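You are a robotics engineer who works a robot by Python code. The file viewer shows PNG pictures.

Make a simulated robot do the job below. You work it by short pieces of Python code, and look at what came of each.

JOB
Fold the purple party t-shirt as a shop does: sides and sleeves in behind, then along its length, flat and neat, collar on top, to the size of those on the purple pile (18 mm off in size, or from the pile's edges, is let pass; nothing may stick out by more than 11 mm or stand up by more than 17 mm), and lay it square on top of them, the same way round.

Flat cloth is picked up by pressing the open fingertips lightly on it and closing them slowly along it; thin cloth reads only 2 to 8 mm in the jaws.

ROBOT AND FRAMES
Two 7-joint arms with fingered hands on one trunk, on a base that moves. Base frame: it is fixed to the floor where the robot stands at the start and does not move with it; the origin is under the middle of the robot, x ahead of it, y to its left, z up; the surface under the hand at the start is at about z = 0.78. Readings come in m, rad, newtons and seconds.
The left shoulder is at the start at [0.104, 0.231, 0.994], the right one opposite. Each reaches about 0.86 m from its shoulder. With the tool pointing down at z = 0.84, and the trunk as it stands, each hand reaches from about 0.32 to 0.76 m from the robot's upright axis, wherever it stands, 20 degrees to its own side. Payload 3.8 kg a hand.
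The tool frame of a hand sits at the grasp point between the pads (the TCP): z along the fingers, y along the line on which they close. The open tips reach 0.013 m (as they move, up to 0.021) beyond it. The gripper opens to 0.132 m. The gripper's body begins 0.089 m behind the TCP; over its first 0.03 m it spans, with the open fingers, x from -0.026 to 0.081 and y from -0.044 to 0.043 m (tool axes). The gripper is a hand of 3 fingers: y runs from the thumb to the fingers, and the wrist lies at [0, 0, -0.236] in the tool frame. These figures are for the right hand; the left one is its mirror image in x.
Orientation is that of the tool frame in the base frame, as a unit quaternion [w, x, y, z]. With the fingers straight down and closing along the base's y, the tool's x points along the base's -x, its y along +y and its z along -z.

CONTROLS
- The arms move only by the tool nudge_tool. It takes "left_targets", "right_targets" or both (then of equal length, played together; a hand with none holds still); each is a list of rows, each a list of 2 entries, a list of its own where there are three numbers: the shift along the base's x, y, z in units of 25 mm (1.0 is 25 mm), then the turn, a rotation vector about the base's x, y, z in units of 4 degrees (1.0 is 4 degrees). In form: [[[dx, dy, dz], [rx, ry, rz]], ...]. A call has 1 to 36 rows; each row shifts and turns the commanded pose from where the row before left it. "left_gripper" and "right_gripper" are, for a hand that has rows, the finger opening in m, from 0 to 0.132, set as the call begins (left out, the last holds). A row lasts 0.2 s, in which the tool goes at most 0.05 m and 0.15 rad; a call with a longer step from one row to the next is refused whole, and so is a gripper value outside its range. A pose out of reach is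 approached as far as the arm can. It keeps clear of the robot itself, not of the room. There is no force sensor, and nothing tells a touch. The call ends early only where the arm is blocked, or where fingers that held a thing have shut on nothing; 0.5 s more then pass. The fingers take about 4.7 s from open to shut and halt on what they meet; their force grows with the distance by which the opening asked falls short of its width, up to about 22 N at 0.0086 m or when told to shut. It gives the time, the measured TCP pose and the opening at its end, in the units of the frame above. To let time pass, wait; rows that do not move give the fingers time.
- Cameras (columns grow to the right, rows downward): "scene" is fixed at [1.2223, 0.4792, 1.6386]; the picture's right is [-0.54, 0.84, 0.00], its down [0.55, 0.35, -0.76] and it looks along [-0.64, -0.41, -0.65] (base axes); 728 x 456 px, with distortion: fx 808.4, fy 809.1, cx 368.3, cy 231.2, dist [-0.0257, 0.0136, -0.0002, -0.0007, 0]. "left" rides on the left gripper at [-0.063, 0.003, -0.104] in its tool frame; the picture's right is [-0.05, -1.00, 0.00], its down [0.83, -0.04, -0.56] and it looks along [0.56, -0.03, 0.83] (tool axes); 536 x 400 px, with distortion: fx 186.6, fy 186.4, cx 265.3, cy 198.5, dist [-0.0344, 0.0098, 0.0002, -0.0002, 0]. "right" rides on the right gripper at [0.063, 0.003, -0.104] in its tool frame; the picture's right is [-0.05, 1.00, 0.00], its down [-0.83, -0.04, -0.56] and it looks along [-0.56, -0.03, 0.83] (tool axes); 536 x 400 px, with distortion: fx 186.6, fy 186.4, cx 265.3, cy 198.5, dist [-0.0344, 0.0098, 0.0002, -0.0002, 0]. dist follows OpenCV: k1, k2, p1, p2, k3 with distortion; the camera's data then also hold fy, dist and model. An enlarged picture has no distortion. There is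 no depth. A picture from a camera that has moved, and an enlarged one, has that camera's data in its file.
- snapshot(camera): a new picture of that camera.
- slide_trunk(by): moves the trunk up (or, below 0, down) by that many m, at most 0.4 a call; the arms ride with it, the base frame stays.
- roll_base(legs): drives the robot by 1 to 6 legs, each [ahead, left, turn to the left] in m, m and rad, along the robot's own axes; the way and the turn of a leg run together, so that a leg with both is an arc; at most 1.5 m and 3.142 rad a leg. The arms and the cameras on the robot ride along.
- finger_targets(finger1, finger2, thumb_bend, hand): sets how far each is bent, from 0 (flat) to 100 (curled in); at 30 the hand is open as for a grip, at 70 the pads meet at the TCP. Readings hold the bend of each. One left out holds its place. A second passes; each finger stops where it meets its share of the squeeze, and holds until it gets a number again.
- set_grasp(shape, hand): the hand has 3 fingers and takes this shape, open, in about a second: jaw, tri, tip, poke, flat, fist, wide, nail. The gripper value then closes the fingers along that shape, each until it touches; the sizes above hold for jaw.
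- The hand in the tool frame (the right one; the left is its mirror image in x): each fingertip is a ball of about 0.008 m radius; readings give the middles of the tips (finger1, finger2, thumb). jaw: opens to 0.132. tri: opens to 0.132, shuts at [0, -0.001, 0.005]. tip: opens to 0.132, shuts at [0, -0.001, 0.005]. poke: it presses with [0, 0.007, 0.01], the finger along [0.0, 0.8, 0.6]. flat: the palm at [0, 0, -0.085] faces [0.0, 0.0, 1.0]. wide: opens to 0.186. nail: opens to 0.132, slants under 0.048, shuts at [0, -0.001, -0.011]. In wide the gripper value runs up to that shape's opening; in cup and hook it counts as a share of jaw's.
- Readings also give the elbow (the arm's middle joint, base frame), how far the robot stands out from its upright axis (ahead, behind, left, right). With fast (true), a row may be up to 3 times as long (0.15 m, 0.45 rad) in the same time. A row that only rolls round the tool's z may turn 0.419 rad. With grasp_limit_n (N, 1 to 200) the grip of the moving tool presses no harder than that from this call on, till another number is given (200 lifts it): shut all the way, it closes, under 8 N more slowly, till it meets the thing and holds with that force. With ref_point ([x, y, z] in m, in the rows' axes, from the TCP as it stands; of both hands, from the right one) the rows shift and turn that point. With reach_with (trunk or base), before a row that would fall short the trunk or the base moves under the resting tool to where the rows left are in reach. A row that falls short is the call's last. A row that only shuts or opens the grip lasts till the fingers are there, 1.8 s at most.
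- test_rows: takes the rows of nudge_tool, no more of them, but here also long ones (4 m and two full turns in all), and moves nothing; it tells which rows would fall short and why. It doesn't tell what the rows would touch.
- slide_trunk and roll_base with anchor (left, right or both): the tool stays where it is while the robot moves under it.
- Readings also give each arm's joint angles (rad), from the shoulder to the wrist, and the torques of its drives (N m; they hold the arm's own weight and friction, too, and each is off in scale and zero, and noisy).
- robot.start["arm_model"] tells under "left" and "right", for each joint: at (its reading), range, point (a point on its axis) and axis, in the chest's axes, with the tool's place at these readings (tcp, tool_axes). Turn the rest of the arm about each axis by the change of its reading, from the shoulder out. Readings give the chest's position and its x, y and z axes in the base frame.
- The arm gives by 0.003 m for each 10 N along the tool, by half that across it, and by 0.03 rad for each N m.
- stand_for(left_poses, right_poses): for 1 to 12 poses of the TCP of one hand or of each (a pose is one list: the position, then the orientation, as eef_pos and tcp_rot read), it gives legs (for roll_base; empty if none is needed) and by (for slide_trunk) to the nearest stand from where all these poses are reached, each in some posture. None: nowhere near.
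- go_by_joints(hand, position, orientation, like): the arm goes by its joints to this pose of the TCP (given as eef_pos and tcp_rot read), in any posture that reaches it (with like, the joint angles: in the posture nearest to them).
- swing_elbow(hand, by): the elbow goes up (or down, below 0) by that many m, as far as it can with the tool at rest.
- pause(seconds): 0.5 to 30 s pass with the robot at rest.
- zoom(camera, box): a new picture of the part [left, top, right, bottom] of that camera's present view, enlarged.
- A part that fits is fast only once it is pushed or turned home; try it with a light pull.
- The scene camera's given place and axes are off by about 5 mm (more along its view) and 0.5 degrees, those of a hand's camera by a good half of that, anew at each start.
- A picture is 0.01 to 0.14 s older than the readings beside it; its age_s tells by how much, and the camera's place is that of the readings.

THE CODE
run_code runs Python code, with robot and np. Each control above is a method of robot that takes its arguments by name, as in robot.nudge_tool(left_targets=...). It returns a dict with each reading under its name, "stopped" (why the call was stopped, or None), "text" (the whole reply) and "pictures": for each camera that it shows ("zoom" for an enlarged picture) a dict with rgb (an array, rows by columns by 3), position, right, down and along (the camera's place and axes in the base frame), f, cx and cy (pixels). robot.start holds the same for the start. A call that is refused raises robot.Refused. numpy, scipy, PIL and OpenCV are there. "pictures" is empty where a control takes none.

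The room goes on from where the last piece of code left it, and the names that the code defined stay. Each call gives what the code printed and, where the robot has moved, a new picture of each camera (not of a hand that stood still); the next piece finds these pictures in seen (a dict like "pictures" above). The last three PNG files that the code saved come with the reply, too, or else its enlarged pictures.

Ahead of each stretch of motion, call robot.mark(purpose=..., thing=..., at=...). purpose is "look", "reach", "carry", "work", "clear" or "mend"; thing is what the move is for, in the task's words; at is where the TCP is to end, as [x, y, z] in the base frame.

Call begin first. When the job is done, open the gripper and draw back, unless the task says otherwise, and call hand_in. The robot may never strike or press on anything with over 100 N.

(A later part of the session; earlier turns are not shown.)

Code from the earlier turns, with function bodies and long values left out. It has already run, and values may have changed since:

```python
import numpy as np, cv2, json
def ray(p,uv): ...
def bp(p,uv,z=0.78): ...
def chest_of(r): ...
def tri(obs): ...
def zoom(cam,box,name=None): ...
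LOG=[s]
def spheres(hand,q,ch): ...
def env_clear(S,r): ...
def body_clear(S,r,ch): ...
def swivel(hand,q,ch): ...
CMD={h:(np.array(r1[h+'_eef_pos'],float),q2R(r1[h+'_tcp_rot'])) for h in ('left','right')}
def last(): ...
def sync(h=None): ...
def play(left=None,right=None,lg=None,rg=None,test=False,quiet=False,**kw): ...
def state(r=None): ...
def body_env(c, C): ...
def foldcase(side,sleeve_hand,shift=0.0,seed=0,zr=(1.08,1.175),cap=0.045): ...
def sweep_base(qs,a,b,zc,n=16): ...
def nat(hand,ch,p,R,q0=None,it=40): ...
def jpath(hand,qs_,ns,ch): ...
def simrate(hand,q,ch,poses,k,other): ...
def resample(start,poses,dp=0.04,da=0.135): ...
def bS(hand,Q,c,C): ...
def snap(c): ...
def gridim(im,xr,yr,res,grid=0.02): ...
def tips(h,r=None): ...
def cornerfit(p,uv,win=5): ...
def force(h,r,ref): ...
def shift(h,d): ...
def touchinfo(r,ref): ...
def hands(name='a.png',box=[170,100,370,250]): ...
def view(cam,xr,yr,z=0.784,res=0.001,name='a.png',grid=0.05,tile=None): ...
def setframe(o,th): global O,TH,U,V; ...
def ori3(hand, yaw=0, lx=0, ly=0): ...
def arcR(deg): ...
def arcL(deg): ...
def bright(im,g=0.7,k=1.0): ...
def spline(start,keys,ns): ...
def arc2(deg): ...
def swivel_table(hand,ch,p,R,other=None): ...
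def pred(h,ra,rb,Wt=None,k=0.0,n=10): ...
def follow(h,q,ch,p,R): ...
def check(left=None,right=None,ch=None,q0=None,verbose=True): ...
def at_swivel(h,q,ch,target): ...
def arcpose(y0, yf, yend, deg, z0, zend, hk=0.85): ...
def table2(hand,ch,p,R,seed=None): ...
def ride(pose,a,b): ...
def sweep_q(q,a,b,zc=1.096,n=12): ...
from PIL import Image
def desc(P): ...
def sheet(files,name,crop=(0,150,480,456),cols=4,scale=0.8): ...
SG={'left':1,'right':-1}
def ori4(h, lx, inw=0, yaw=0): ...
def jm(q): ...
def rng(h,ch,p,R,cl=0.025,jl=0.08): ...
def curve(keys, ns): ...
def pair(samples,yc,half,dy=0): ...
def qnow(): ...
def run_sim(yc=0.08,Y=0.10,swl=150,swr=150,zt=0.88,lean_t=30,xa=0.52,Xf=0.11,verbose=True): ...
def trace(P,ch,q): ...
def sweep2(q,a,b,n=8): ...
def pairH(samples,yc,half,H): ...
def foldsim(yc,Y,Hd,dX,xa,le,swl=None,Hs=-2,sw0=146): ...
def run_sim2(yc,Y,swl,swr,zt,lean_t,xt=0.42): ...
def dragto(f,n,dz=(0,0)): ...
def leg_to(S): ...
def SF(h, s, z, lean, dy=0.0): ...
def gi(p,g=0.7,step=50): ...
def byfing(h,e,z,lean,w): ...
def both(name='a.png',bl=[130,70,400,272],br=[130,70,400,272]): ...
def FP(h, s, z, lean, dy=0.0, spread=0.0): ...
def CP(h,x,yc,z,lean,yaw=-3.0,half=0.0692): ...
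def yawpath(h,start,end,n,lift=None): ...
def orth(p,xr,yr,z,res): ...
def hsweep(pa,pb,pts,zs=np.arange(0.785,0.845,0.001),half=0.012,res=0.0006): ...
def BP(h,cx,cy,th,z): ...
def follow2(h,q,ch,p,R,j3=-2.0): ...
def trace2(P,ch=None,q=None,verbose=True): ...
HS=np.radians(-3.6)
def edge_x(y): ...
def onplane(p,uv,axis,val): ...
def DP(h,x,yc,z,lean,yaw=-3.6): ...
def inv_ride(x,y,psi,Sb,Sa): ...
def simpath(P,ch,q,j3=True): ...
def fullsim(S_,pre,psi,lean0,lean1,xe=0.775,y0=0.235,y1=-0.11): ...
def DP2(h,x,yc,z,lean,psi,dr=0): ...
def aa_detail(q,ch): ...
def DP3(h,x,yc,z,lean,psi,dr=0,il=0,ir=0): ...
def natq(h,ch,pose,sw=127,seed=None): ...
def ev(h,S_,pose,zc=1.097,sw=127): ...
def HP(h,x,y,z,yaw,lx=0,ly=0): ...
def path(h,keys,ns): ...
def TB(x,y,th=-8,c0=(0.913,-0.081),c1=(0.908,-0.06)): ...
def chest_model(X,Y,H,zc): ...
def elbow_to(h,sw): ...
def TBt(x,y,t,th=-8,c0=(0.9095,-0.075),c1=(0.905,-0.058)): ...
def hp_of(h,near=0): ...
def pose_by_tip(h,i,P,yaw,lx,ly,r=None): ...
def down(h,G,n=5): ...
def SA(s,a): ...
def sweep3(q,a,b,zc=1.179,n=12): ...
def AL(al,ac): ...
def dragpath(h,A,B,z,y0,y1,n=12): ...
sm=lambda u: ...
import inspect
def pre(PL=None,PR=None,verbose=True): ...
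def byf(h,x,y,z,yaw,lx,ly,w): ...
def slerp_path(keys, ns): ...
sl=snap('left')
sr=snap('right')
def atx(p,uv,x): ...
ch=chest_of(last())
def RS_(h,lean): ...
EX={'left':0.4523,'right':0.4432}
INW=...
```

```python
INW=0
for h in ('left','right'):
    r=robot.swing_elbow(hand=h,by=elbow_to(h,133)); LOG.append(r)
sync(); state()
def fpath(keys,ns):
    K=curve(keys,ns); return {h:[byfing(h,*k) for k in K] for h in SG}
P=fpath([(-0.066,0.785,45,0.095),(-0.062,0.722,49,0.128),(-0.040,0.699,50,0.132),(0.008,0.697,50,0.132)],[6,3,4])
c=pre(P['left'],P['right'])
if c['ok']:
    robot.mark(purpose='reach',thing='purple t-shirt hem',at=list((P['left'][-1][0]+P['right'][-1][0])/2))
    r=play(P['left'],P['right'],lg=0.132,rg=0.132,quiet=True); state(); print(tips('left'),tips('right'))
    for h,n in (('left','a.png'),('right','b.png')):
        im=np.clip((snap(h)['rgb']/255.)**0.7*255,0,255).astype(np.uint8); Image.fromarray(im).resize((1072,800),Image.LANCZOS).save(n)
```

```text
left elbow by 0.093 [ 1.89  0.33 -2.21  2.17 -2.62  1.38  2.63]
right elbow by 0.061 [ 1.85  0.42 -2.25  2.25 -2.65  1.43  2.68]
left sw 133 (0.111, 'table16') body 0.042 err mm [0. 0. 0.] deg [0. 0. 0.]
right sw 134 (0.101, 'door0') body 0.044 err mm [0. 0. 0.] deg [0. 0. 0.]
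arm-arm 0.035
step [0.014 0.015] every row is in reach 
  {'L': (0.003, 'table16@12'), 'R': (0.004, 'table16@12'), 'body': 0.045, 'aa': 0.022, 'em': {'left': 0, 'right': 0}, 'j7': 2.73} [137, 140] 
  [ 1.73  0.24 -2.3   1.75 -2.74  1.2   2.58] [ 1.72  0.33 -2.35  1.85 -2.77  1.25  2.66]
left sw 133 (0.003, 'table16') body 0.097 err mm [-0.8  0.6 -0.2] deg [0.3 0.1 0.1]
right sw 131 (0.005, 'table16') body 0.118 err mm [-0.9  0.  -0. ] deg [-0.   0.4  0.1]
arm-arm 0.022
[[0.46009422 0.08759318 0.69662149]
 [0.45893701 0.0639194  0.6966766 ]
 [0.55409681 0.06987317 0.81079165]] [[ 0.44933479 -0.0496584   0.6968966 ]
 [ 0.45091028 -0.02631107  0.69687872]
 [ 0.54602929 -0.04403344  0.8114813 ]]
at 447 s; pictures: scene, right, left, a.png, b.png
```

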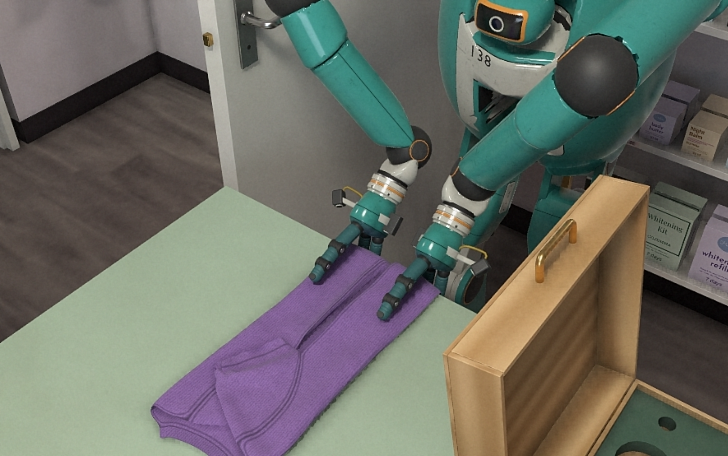

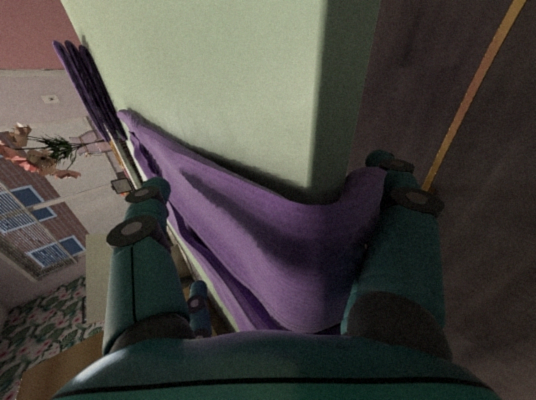

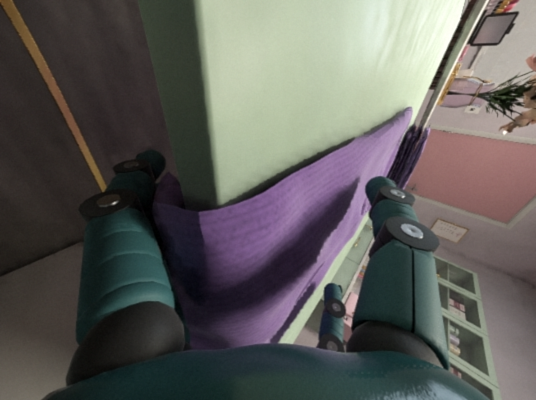

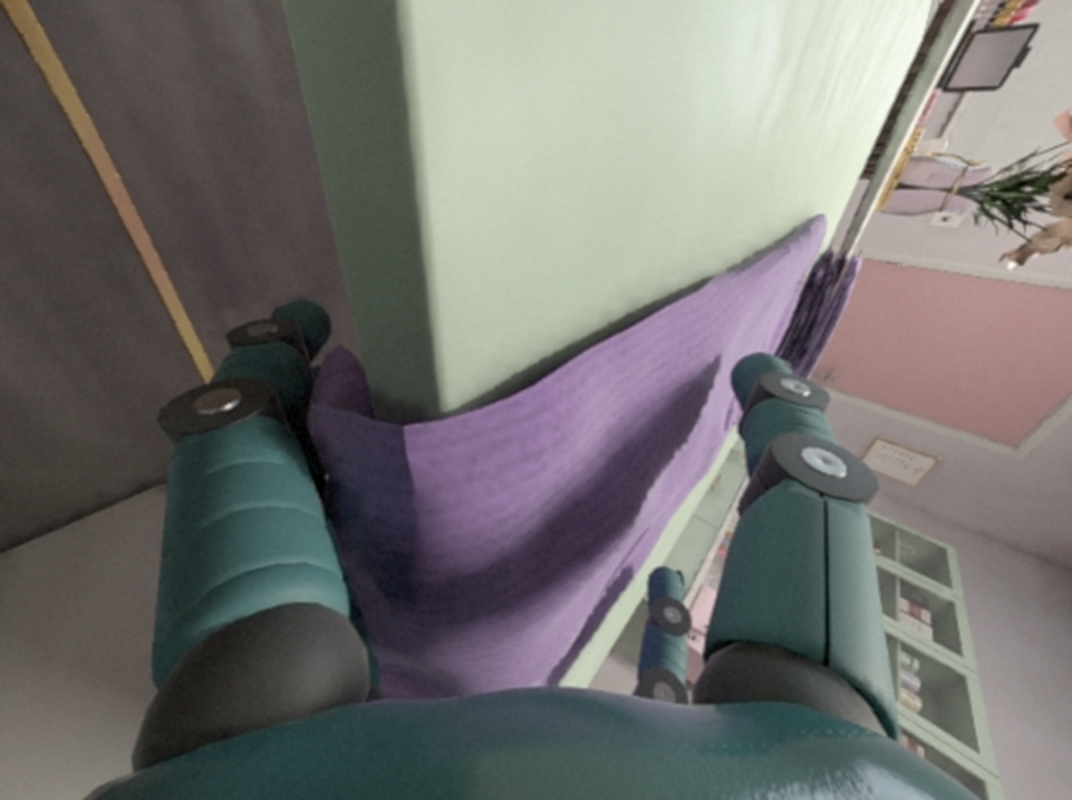

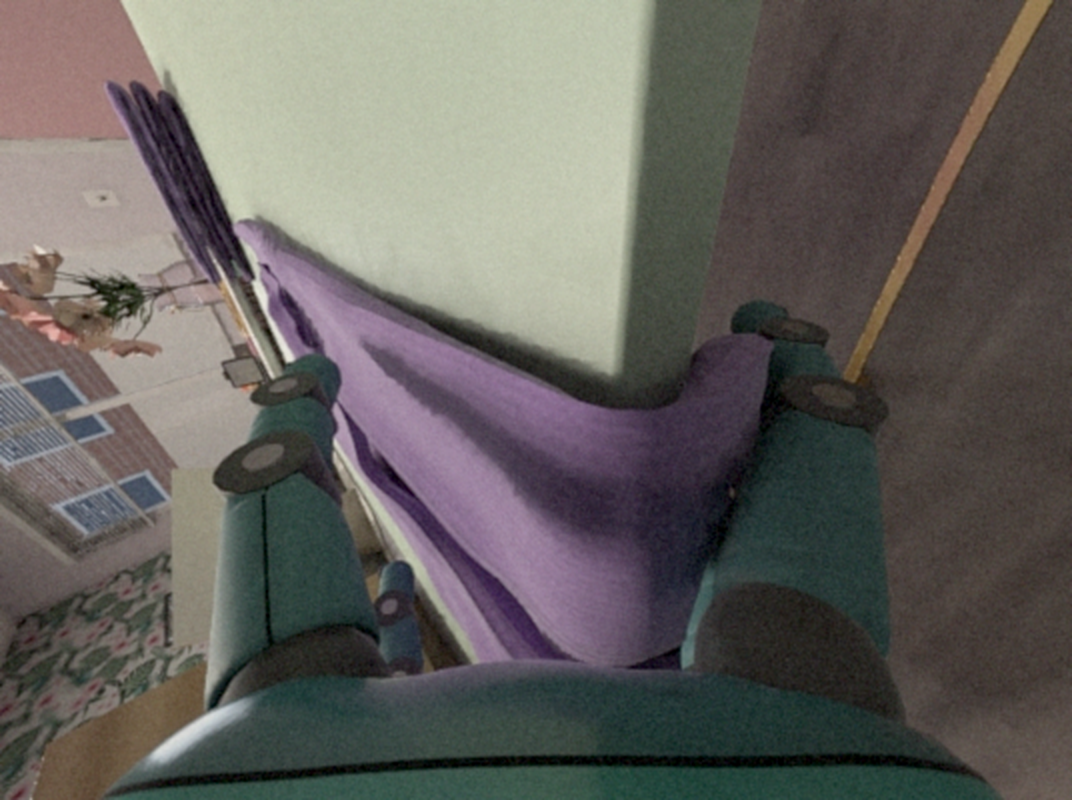

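```python
pl=zoom('left',[100,130,240,280]); pr=zoom('right',[300,130,440,280])
for p,n in ((pl,'a.png'),(pr,'b.png')):
    im=np.clip((p['rgb']/255.*1.5)**0.6*255,0,255).astype(np.uint8); Image.fromarray(im).resize((1072,792),Image.LANCZOS).save(n)
sl=snap('left'); sr=snap('right'); print(sl['position'],sr['position'])
def aty(p,uv,y):
    d=ray(p,[np.array(uv)])[0]; return (p['position']+d*(y-p['position'][1])/d[1]).round(4)
for y in (0.10,0.09,0.08):
    print('L',y,[aty(sl,np.array(uv)/2,y)-[EX['left'],0,0] for uv in [(340,348),(310,405),(372,418),(405,425)]])
for y in (-0.066,-0.056,-0.046):
    print('R',y,[aty(sr,np.array(uv)/2,y)-[EX['right'],0,0] for uv in [(770,340),(720,338),(675,400),(620,408)]])
```

```text
[0.4253 0.1402 0.8218] [ 0.4087 -0.0981  0.823 ]
L 0.1 [array([0.0018, 0.1   , 0.7427]), array([-0.0121,  0.1   ,  0.7586]), array([-0.0068,  0.1   ,  0.7703]), array([-0.0043,  0.1   ,  0.7761])]
L 0.09 [array([0.0089, 0.09  , 0.723 ]), array([-0.0084,  0.09  ,  0.7429]), array([-0.0018,  0.09  ,  0.7574]), array([0.0014, 0.09  , 0.7647])]
L 0.08 [array([0.0161, 0.08  , 0.7033]), array([-0.0047,  0.08  ,  0.7272]), array([0.0032, 0.08  , 0.7446]), array([0.007 , 0.08  , 0.7533])]
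R -0.066 [array([-0.011 , -0.066 ,  0.7449]), array([-0.0033, -0.066 ,  0.7497]), array([-0.0095, -0.066 ,  0.7763]), array([-0.0046, -0.066 ,  0.7837])]
R -0.056 [array([-0.0037, -0.056 ,  0.7206]), array([ 0.0065, -0.056 ,  0.7269]), array([-0.0017, -0.056 ,  0.7618]), array([ 0.0047, -0.056 ,  0.7715])]
R -0.046 [array([ 0.0036, -0.046 ,  0.6963]), array([ 0.0162, -0.046 ,  0.7041]), array([ 0.0061, -0.046 ,  0.7473]), array([ 0.014 , -0.046 ,  0.7592])]
at 447 s; pictures: a.png, b.png
```

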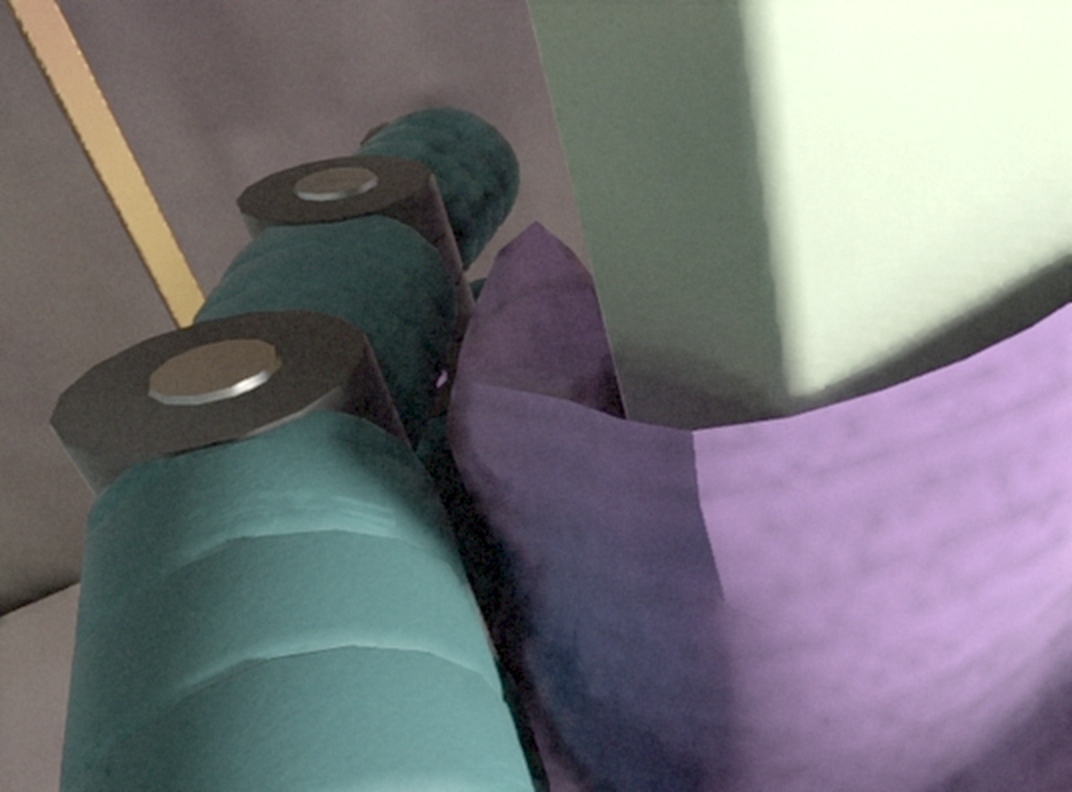

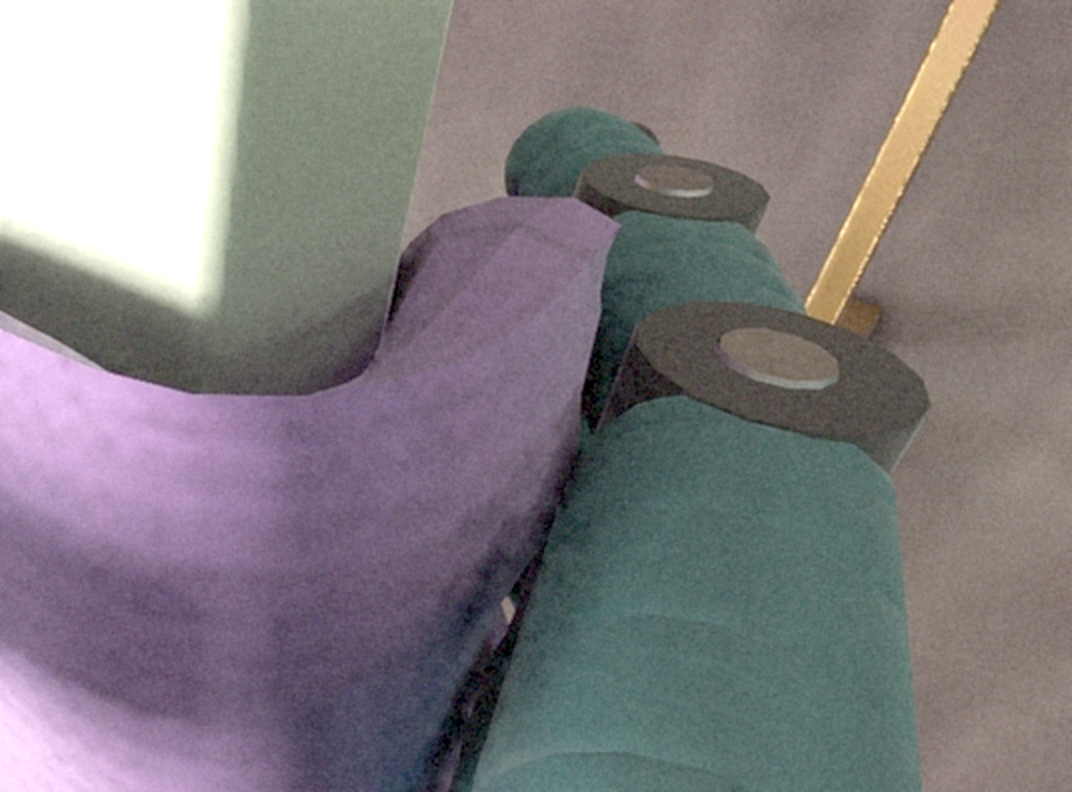

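```python
P=fpath([(0.008,0.697,50,0.132),(-0.030,0.697,50,0.132),(-0.078,0.703,50,0.132)],[3,4])
c=pre(P['left'],P['right'])
assert c['ok']
robot.mark(purpose='mend',thing='purple t-shirt hem',at=list((P['left'][-1][0]+P['right'][-1][0])/2))
r=play(P['left'],P['right'],quiet=True)
r=robot.finger_targets(finger1=56,finger2=56,thumb_bend=16,hand='left'); LOG.append(r)
print(r['stopped'],r['left_bend'],r['left_fingertips'],r['left_opening'],tips('left'))
for h,n in (('left','a.png'),('right','b.png')):
    im=np.clip((snap(h)['rgb']/255.)**0.7*255,0,255).astype(np.uint8); Image.fromarray(im).resize((1072,800),Image.LANCZOS).save(n)
```

```text
step [0.013 0.   ] every row is in reach 
  {'L': (0.009, 'table16@0'), 'R': (0.011, 'table16@0'), 'body': 0.052, 'aa': 0.022, 'em': {'left': 0, 'right': 0}, 'j7': 2.64} [127, 124] 
  [ 1.66  0.22 -2.25  1.99 -2.77  1.49  2.63] [ 1.59  0.34 -2.25  2.07 -2.83  1.57  2.64]
None [45.0, 45.0, 29.0] [[-0.0124, 0.0471, 0.0105], [0.0117, 0.0468, 0.0102], [0.0005, -0.09, -0.0039]] 0.1235 [[0.39667767 0.09257289 0.71990927]
 [0.39517636 0.06851836 0.7202499 ]
 [0.47280649 0.07462547 0.83415669]]
at 450 s; pictures: scene, right, left, a.png, b.png
```

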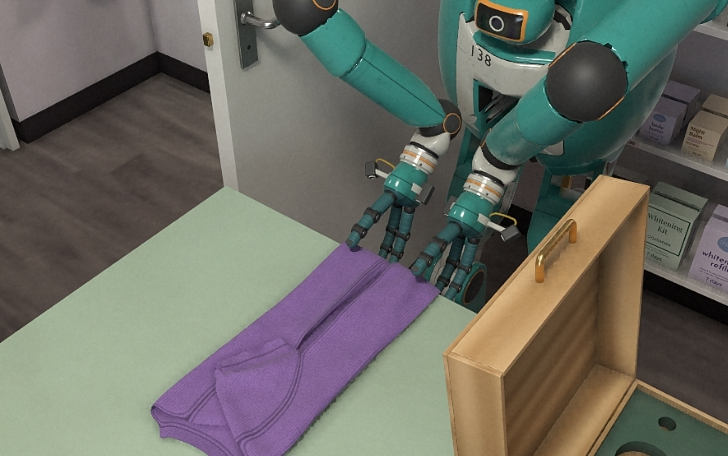

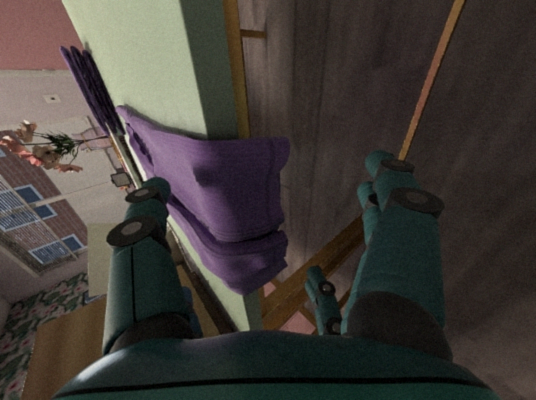

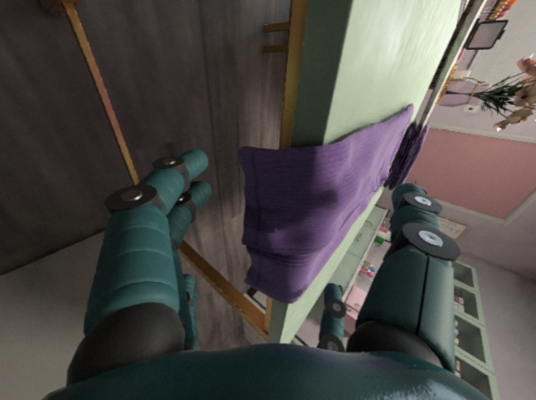

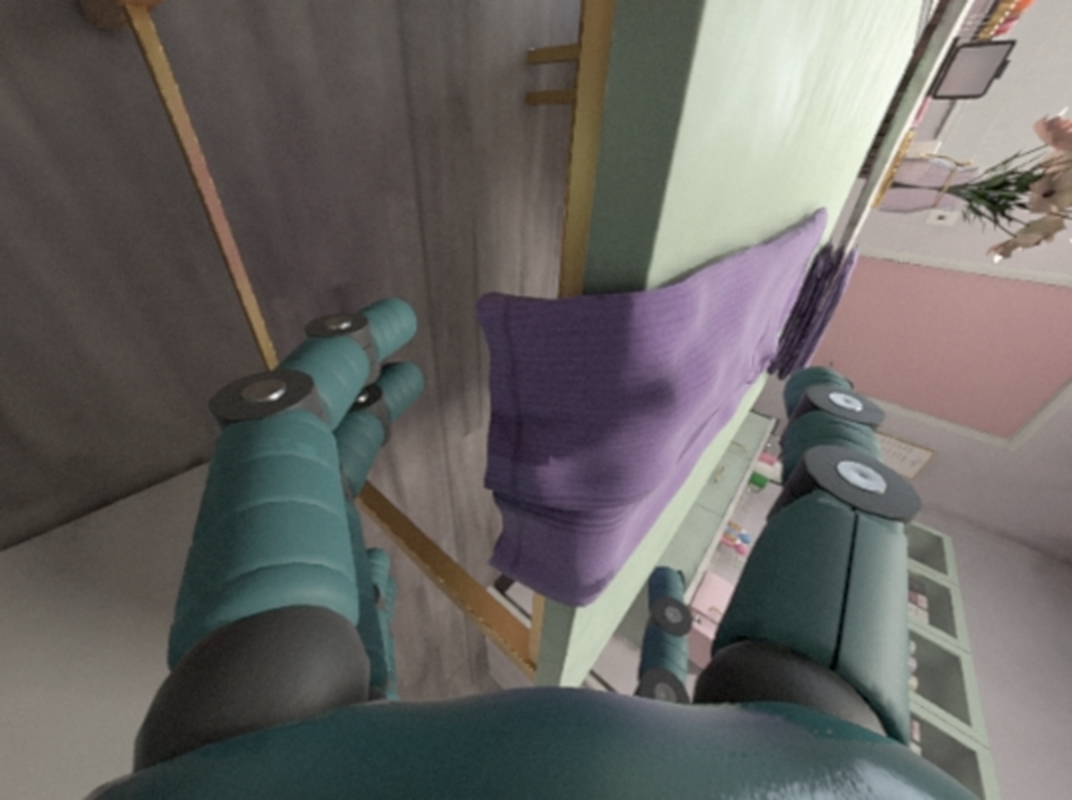

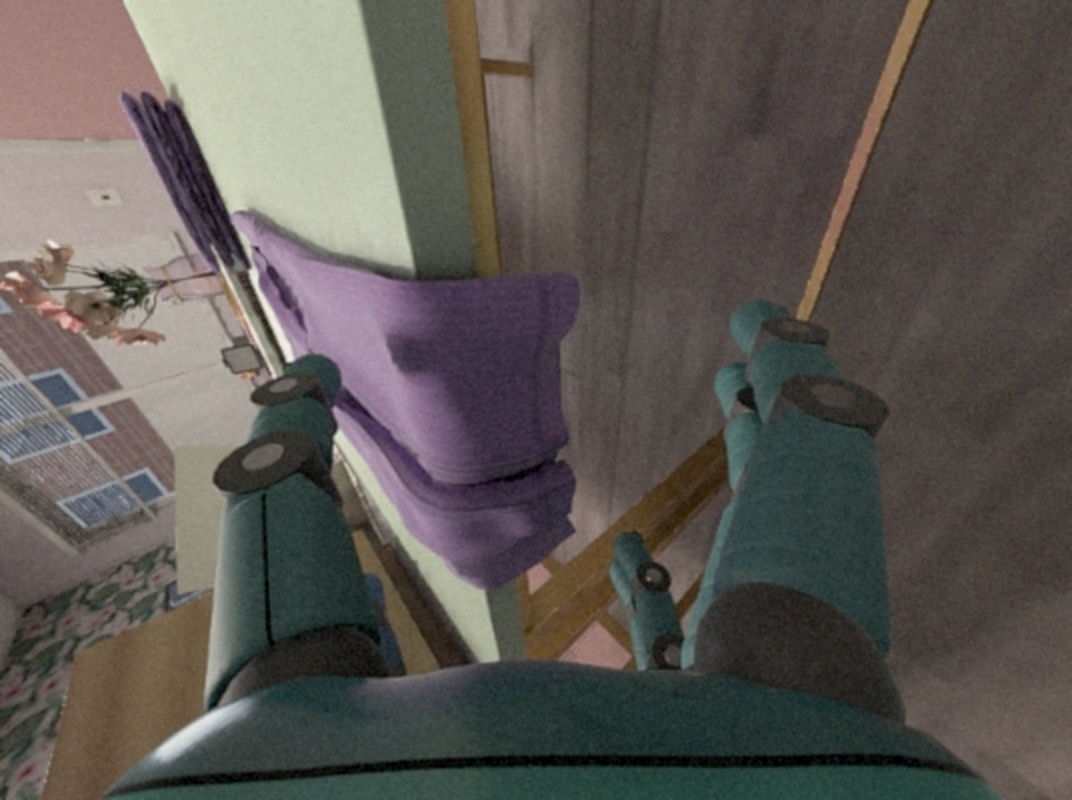

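```python
r=robot.finger_targets(finger1=56,finger2=56,thumb_bend=16,hand='right'); LOG.append(r)
for h in SG: print(h,r['stopped'],r[h+'_bend'],r[h+'_fingertips'],r[h+'_opening'],'\n',tips(h))
print(r['t'])
```

```text
left None [54.0, 54.0, 21.0] [[-0.0122, 0.0339, 0.007], [0.0119, 0.0343, 0.008], [-0.0001, -0.0907, -0.0028]] 0.1096 
 [[0.4025541  0.09207876 0.7322709 ]
 [0.40159817 0.06799572 0.73123976]
 [0.47423322 0.0752464  0.83398808]]
right None [44.0, 44.0, 31.0] [[0.0119, 0.0488, 0.0104], [-0.012, 0.0487, 0.0115], [-0.0003, -0.0851, -0.0014]] 0.1199 
 [[ 0.38416321 -0.04572345  0.71918887]
 [ 0.38654408 -0.02192684  0.71849394]
 [ 0.46241014 -0.03807804  0.82889874]]
451.2
at 451 s; pictures: scene, right, left
```

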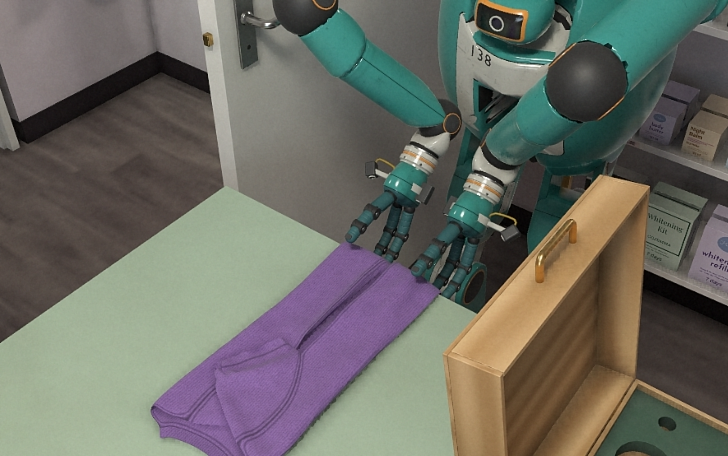

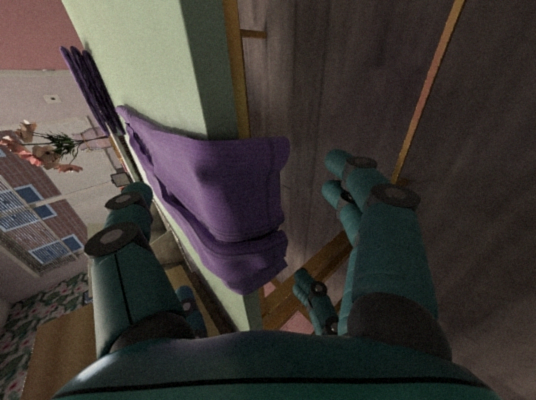

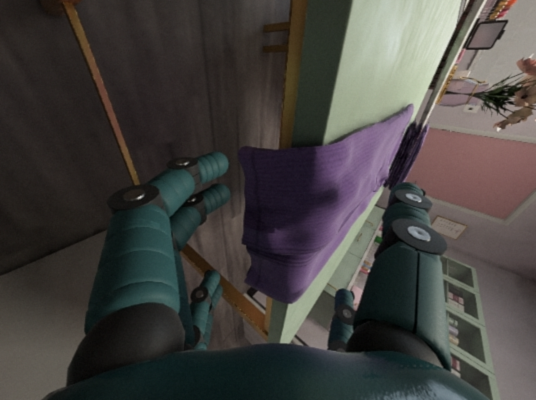

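```python
sl=snap('left'); sr=snap('right'); sr2=dict(sr); sr2['position']=np.array(sr['position'])-[0,0.011,0]
for n,a_,b_ in [('+y corner',(481,298),(573,532)),('R seam',(486,487),(570,464)),('-y corner',(492,566),(576,276))]:
    X,e=tri([(sl,np.array(a_)/2),(sr2,np.array(b_)/2)]); print(n,X.round(4),e,'e',round(X[0]-edge_x(X[1]),4))
sync()
e0=-0.078+0.043*np.cos(np.radians(50)); z0=0.703+0.043*np.sin(np.radians(50))
P=fpath([(e0,z0,50,0.046),(-0.048,0.706,50,0.046),(-0.030,0.703,50,0.046),(0.006,0.703,50,0.046)],[5,2,4])
print([np.round(P[h][0][0]-CMD[h][0],4) for h in SG])
c=pre(P['left'],P['right'])
if c['ok']:
    robot.mark(purpose='reach',thing='purple t-shirt hem',at=list((P['left'][-1][0]+P['right'][-1][0])/2))
    r=play(P['left'],P['right'],quiet=True); state()
    for h in SG: print(h,r[h+'_bend'],r[h+'_fingertips'],'\n',tips(h))
    for h,n in (('left','a.png'),('right','b.png')):
        im=np.clip((snap(h)['rgb']/255.*1.2)**0.7*255,0,255).astype(np.uint8); Image.fromarray(im).resize((1072,800),Image.LANCZOS).save(n)
```

```text
+y corner [0.4362 0.0906 0.7218] [0.0001, 0.0001] e -0.0145
R seam [0.4157 0.0104 0.7398] [0.0009, 0.0009] e -0.0299
-y corner [ 0.4185 -0.0709  0.7323] [0.0009, 0.0009] e -0.0221
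[array([-0.    , -0.0007, -0.0084]), array([ 0.0006, -0.0007, -0.0088])]
step [0.011 0.006] every row is in reach 
  {'L': (0.007, 'table16@10'), 'R': (0.009, 'table16@10'), 'body': 0.056, 'aa': 0.022, 'em': {'left': 0, 'right': 0}, 'j7': 2.65} [131, 130] 
  [ 1.62  0.22 -2.28  1.75 -2.8   1.29  2.57] [ 1.57  0.35 -2.28  1.85 -2.85  1.36  2.6 ]
left sw 131 (0.007, 'table16') body 0.089 err mm [-0.2 -0.5  0.4] deg [-0.1 -0.2  0.2]
right sw 130 (0.009, 'table16') body 0.108 err mm [ 0.5 -0.7  0.4] deg [-0.2 -0.4  0.1]
arm-arm 0.022
left [56.0, 56.0, 21.0] [[-0.0122, 0.0317, 0.0057], [0.0124, 0.0304, 0.0047], [-0.0002, -0.0926, -0.0065]] 
 [[0.45902642 0.08719116 0.70238922]
 [0.45761424 0.06263423 0.70406639]
 [0.52845527 0.07115393 0.80566444]]
right [55.0, 56.0, 21.0] [[0.0114, 0.0323, 0.0059], [-0.012, 0.0314, 0.0042], [-0.0001, -0.0931, -0.0066]] 
 [[ 0.44908173 -0.05058402  0.70178803]
 [ 0.4497658  -0.02717771  0.70350169]
 [ 0.52000264 -0.04308362  0.80632333]]
at 454 s; pictures: scene, right, left, a.png, b.png
```

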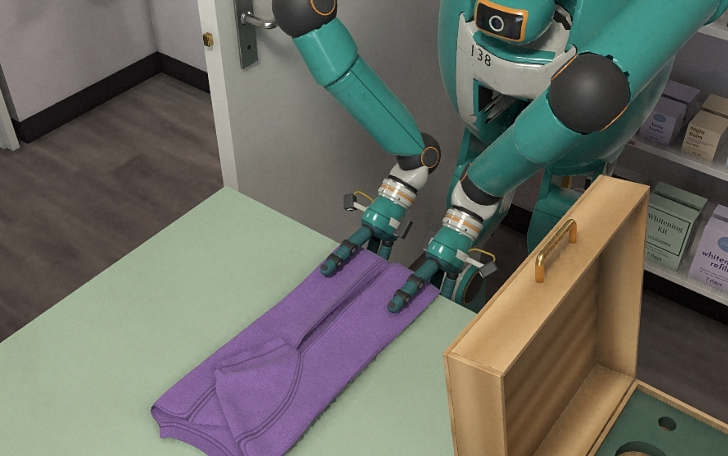

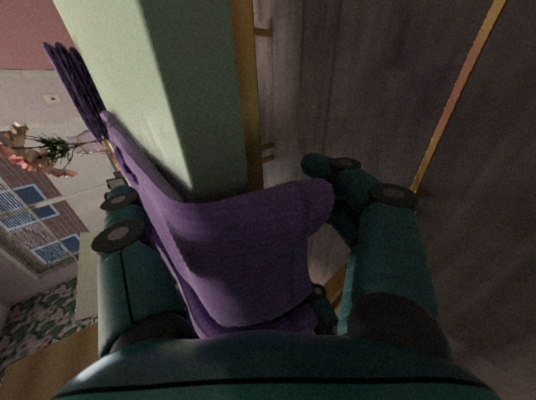

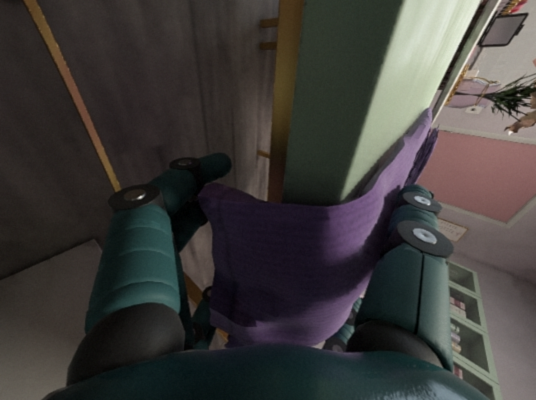

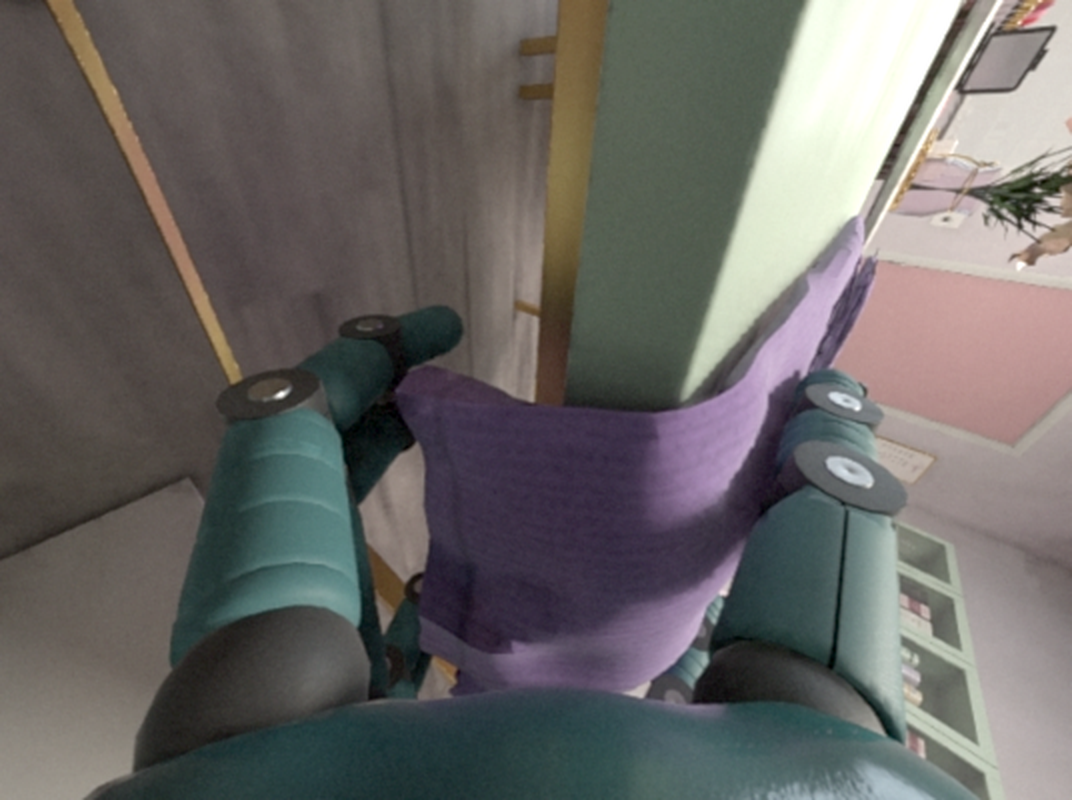

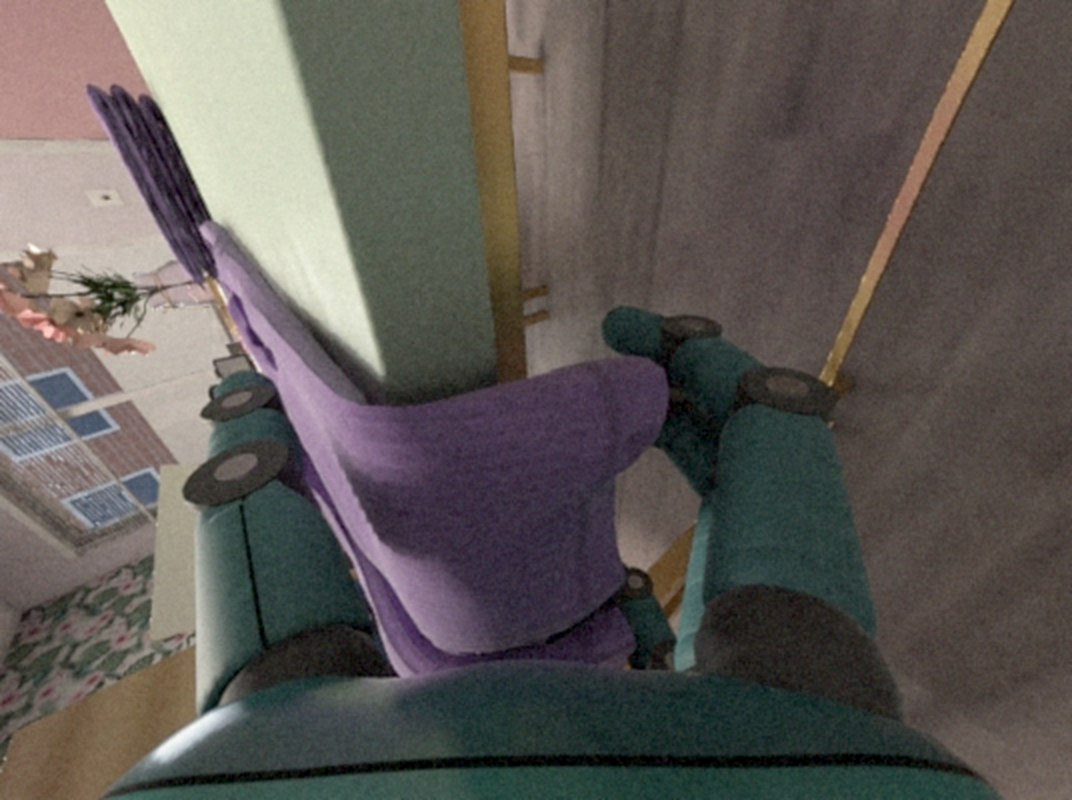

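```python
P=fpath([(0.006,0.703,50,0.046),(0.003,0.716,50,0.046),(-0.010,0.736,50,0.046),(-0.026,0.760,49,0.046),(-0.033,0.778,48,0.046)],[2,3,3,3])
c=pre(P['left'],P['right'])
if c['ok']:
    r=play(P['left'],P['right'],quiet=True); state()
    for h,n in (('left','a.png'),('right','b.png')):
        im=np.clip((snap(h)['rgb']/255.*1.2)**0.7*255,0,255).astype(np.uint8); Image.fromarray(im).resize((1072,800),Image.LANCZOS).save(n)
    p=zoom('scene',[320,190,480,320],'c.png')
```

```text
step [0.01  0.007] every row is in reach 
  {'L': (0.01, 'table16@0'), 'R': (0.012, 'table16@0'), 'body': 0.057, 'aa': 0.022, 'em': {'left': 0, 'right': 0}, 'j7': 2.61} [129, 127] 
  [ 1.78  0.31 -2.2   2.06 -2.69  1.41  2.57] [ 1.72  0.42 -2.21  2.15 -2.74  1.49  2.6 ]
left sw 129 (0.082, 'table16') body 0.057 err mm [-0.3 -0.3  0.2] deg [-0.   0.1  0. ]
right sw 127 (0.082, 'table16') body 0.058 err mm [ 0.5 -1.1 -0.2] deg [-0.2 -0.5 -0.1]
arm-arm 0.022
at 456 s; pictures: scene, right, left, a.png, b.png, c.png
```

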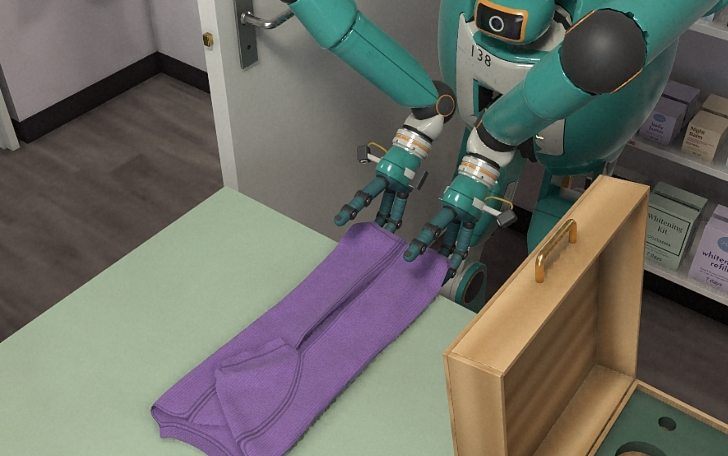

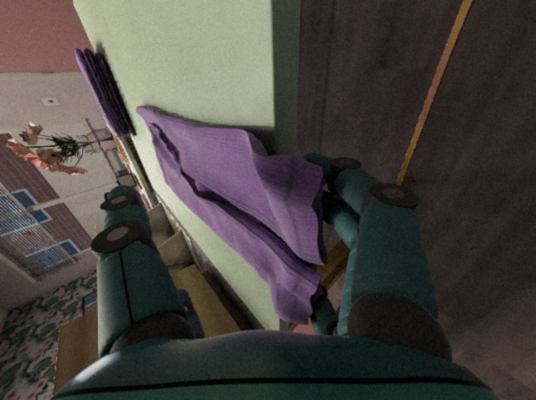

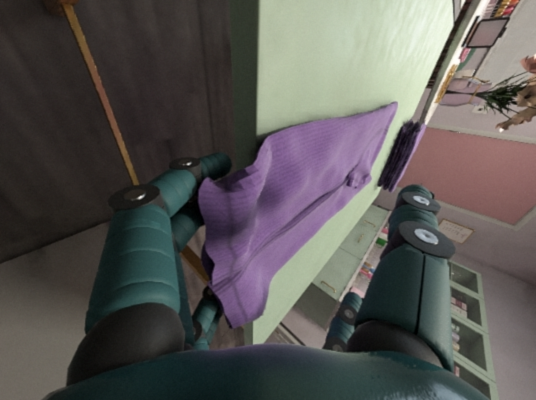

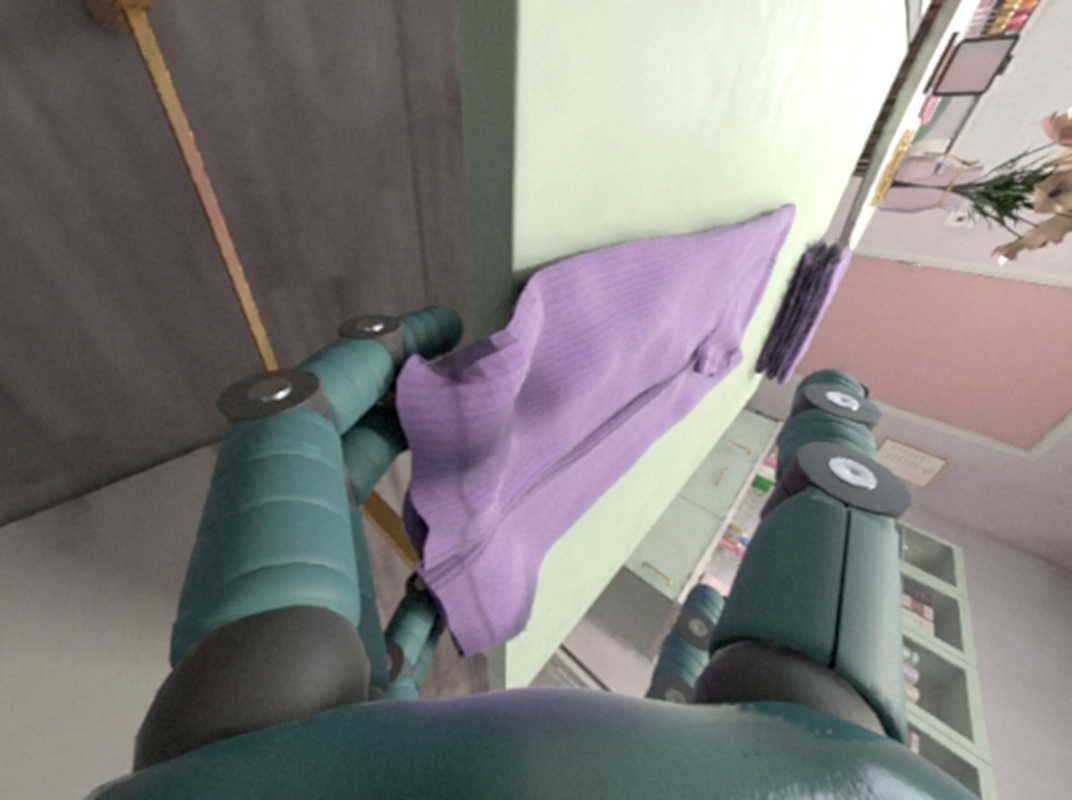

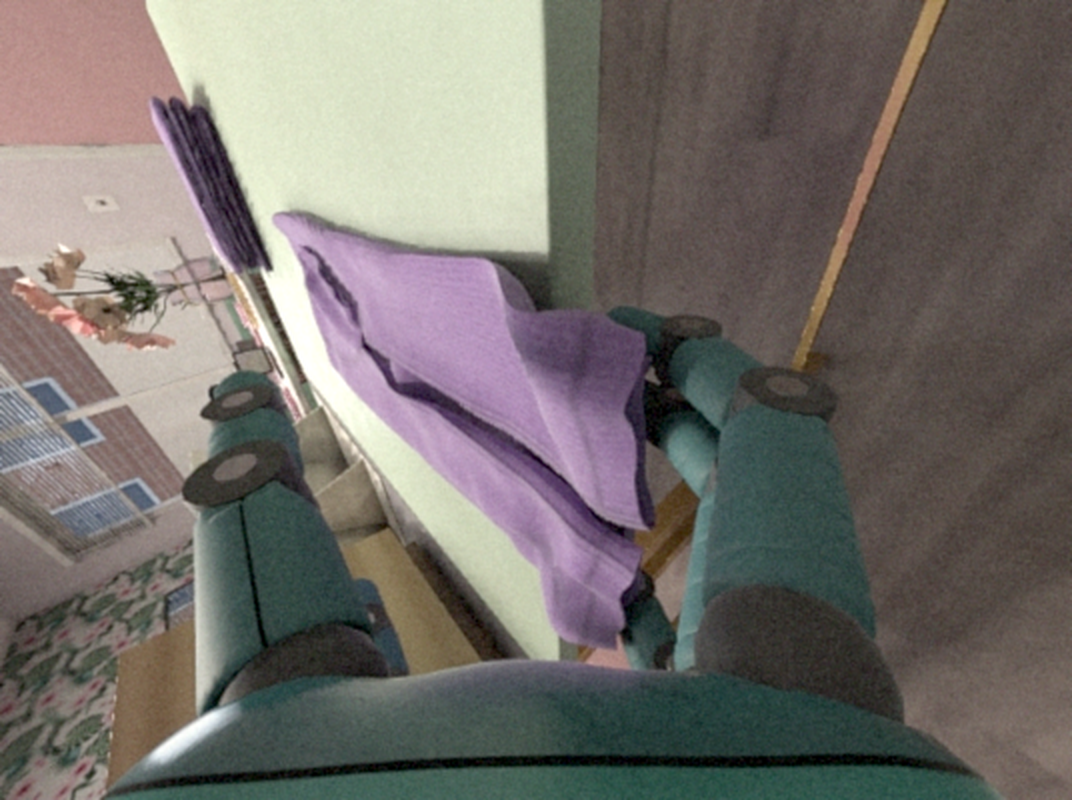

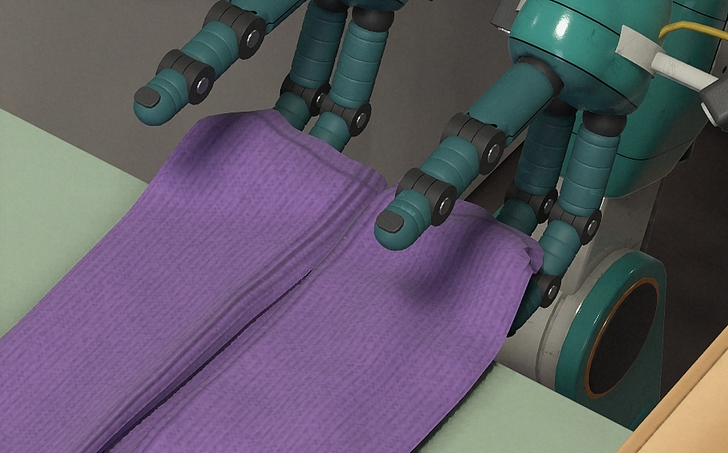

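```python
for h in ('left','right'):
    r=robot.finger_targets(thumb_bend=56,hand=h); LOG.append(r)
sync()
P=fpath([(-0.033,0.778,48,0.046),(-0.038,0.789,42,0.046)],[9])
c=pre(P['left'],P['right'])
if c['ok']:
    r=play(P['left'],P['right'],quiet=True); state()
    for h in SG: print(h,r[h+'_bend'],r[h+'_fingertips'],r[h+'_opening'],'\n',tips(h))
    for h,n,bx in (('left','a.png',[150,110,390,300]),('right','b.png',[146,110,386,300])):
        im=np.clip((zoom(h,bx)['rgb']/255.*1.2)**0.7*255,0,255).astype(np.uint8); Image.fromarray(im).resize((1072,792),Image.LANCZOS).save(n)
    p=zoom('scene',[320,190,480,320],'c.png')
```

```text
step [0.002 0.021] every row is in reach 
  {'L': (0.082, 'table16@0'), 'R': (0.084, 'table16@0'), 'body': 0.058, 'aa': 0.022, 'em': {'left': 0, 'right': 0}, 'j7': 2.6} [129, 128] 
  [ 1.83  0.37 -2.15  2.08 -2.59  1.29  2.5 ] [ 1.78  0.49 -2.17  2.18 -2.64  1.37  2.54]
left sw 129 (0.091, 'table16') body 0.064 err mm [ 0.5 -0.3 -0.2] deg [-0.  -0.2 -0.1]
right sw 128 (0.094, 'table16') body 0.064 err mm [-0.4  0.3  0.4] deg [0.4 0.1 0.1]
arm-arm 0.022
left [56.0, 56.0, 56.0] [[-0.0122, 0.0317, 0.0057], [0.0124, 0.0304, 0.0047], [-0.0003, -0.0326, 0.0037]] 0.05 
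 [[0.41568533 0.09024437 0.78777595]
 [0.41436866 0.06567877 0.78940319]
 [0.4610976  0.07536937 0.83245883]]
right [55.0, 56.0, 56.0] [[0.0114, 0.0323, 0.0059], [-0.012, 0.0314, 0.0042], [0.0006, -0.0339, 0.0052]] 0.0514 
 [[ 0.40373313 -0.04657754  0.78787605]
 [ 0.4046969  -0.02320582  0.78989932]
 [ 0.45312035 -0.03907641  0.83264441]]
at 461 s; pictures: scene, right, left, a.png, b.png, c.png
```

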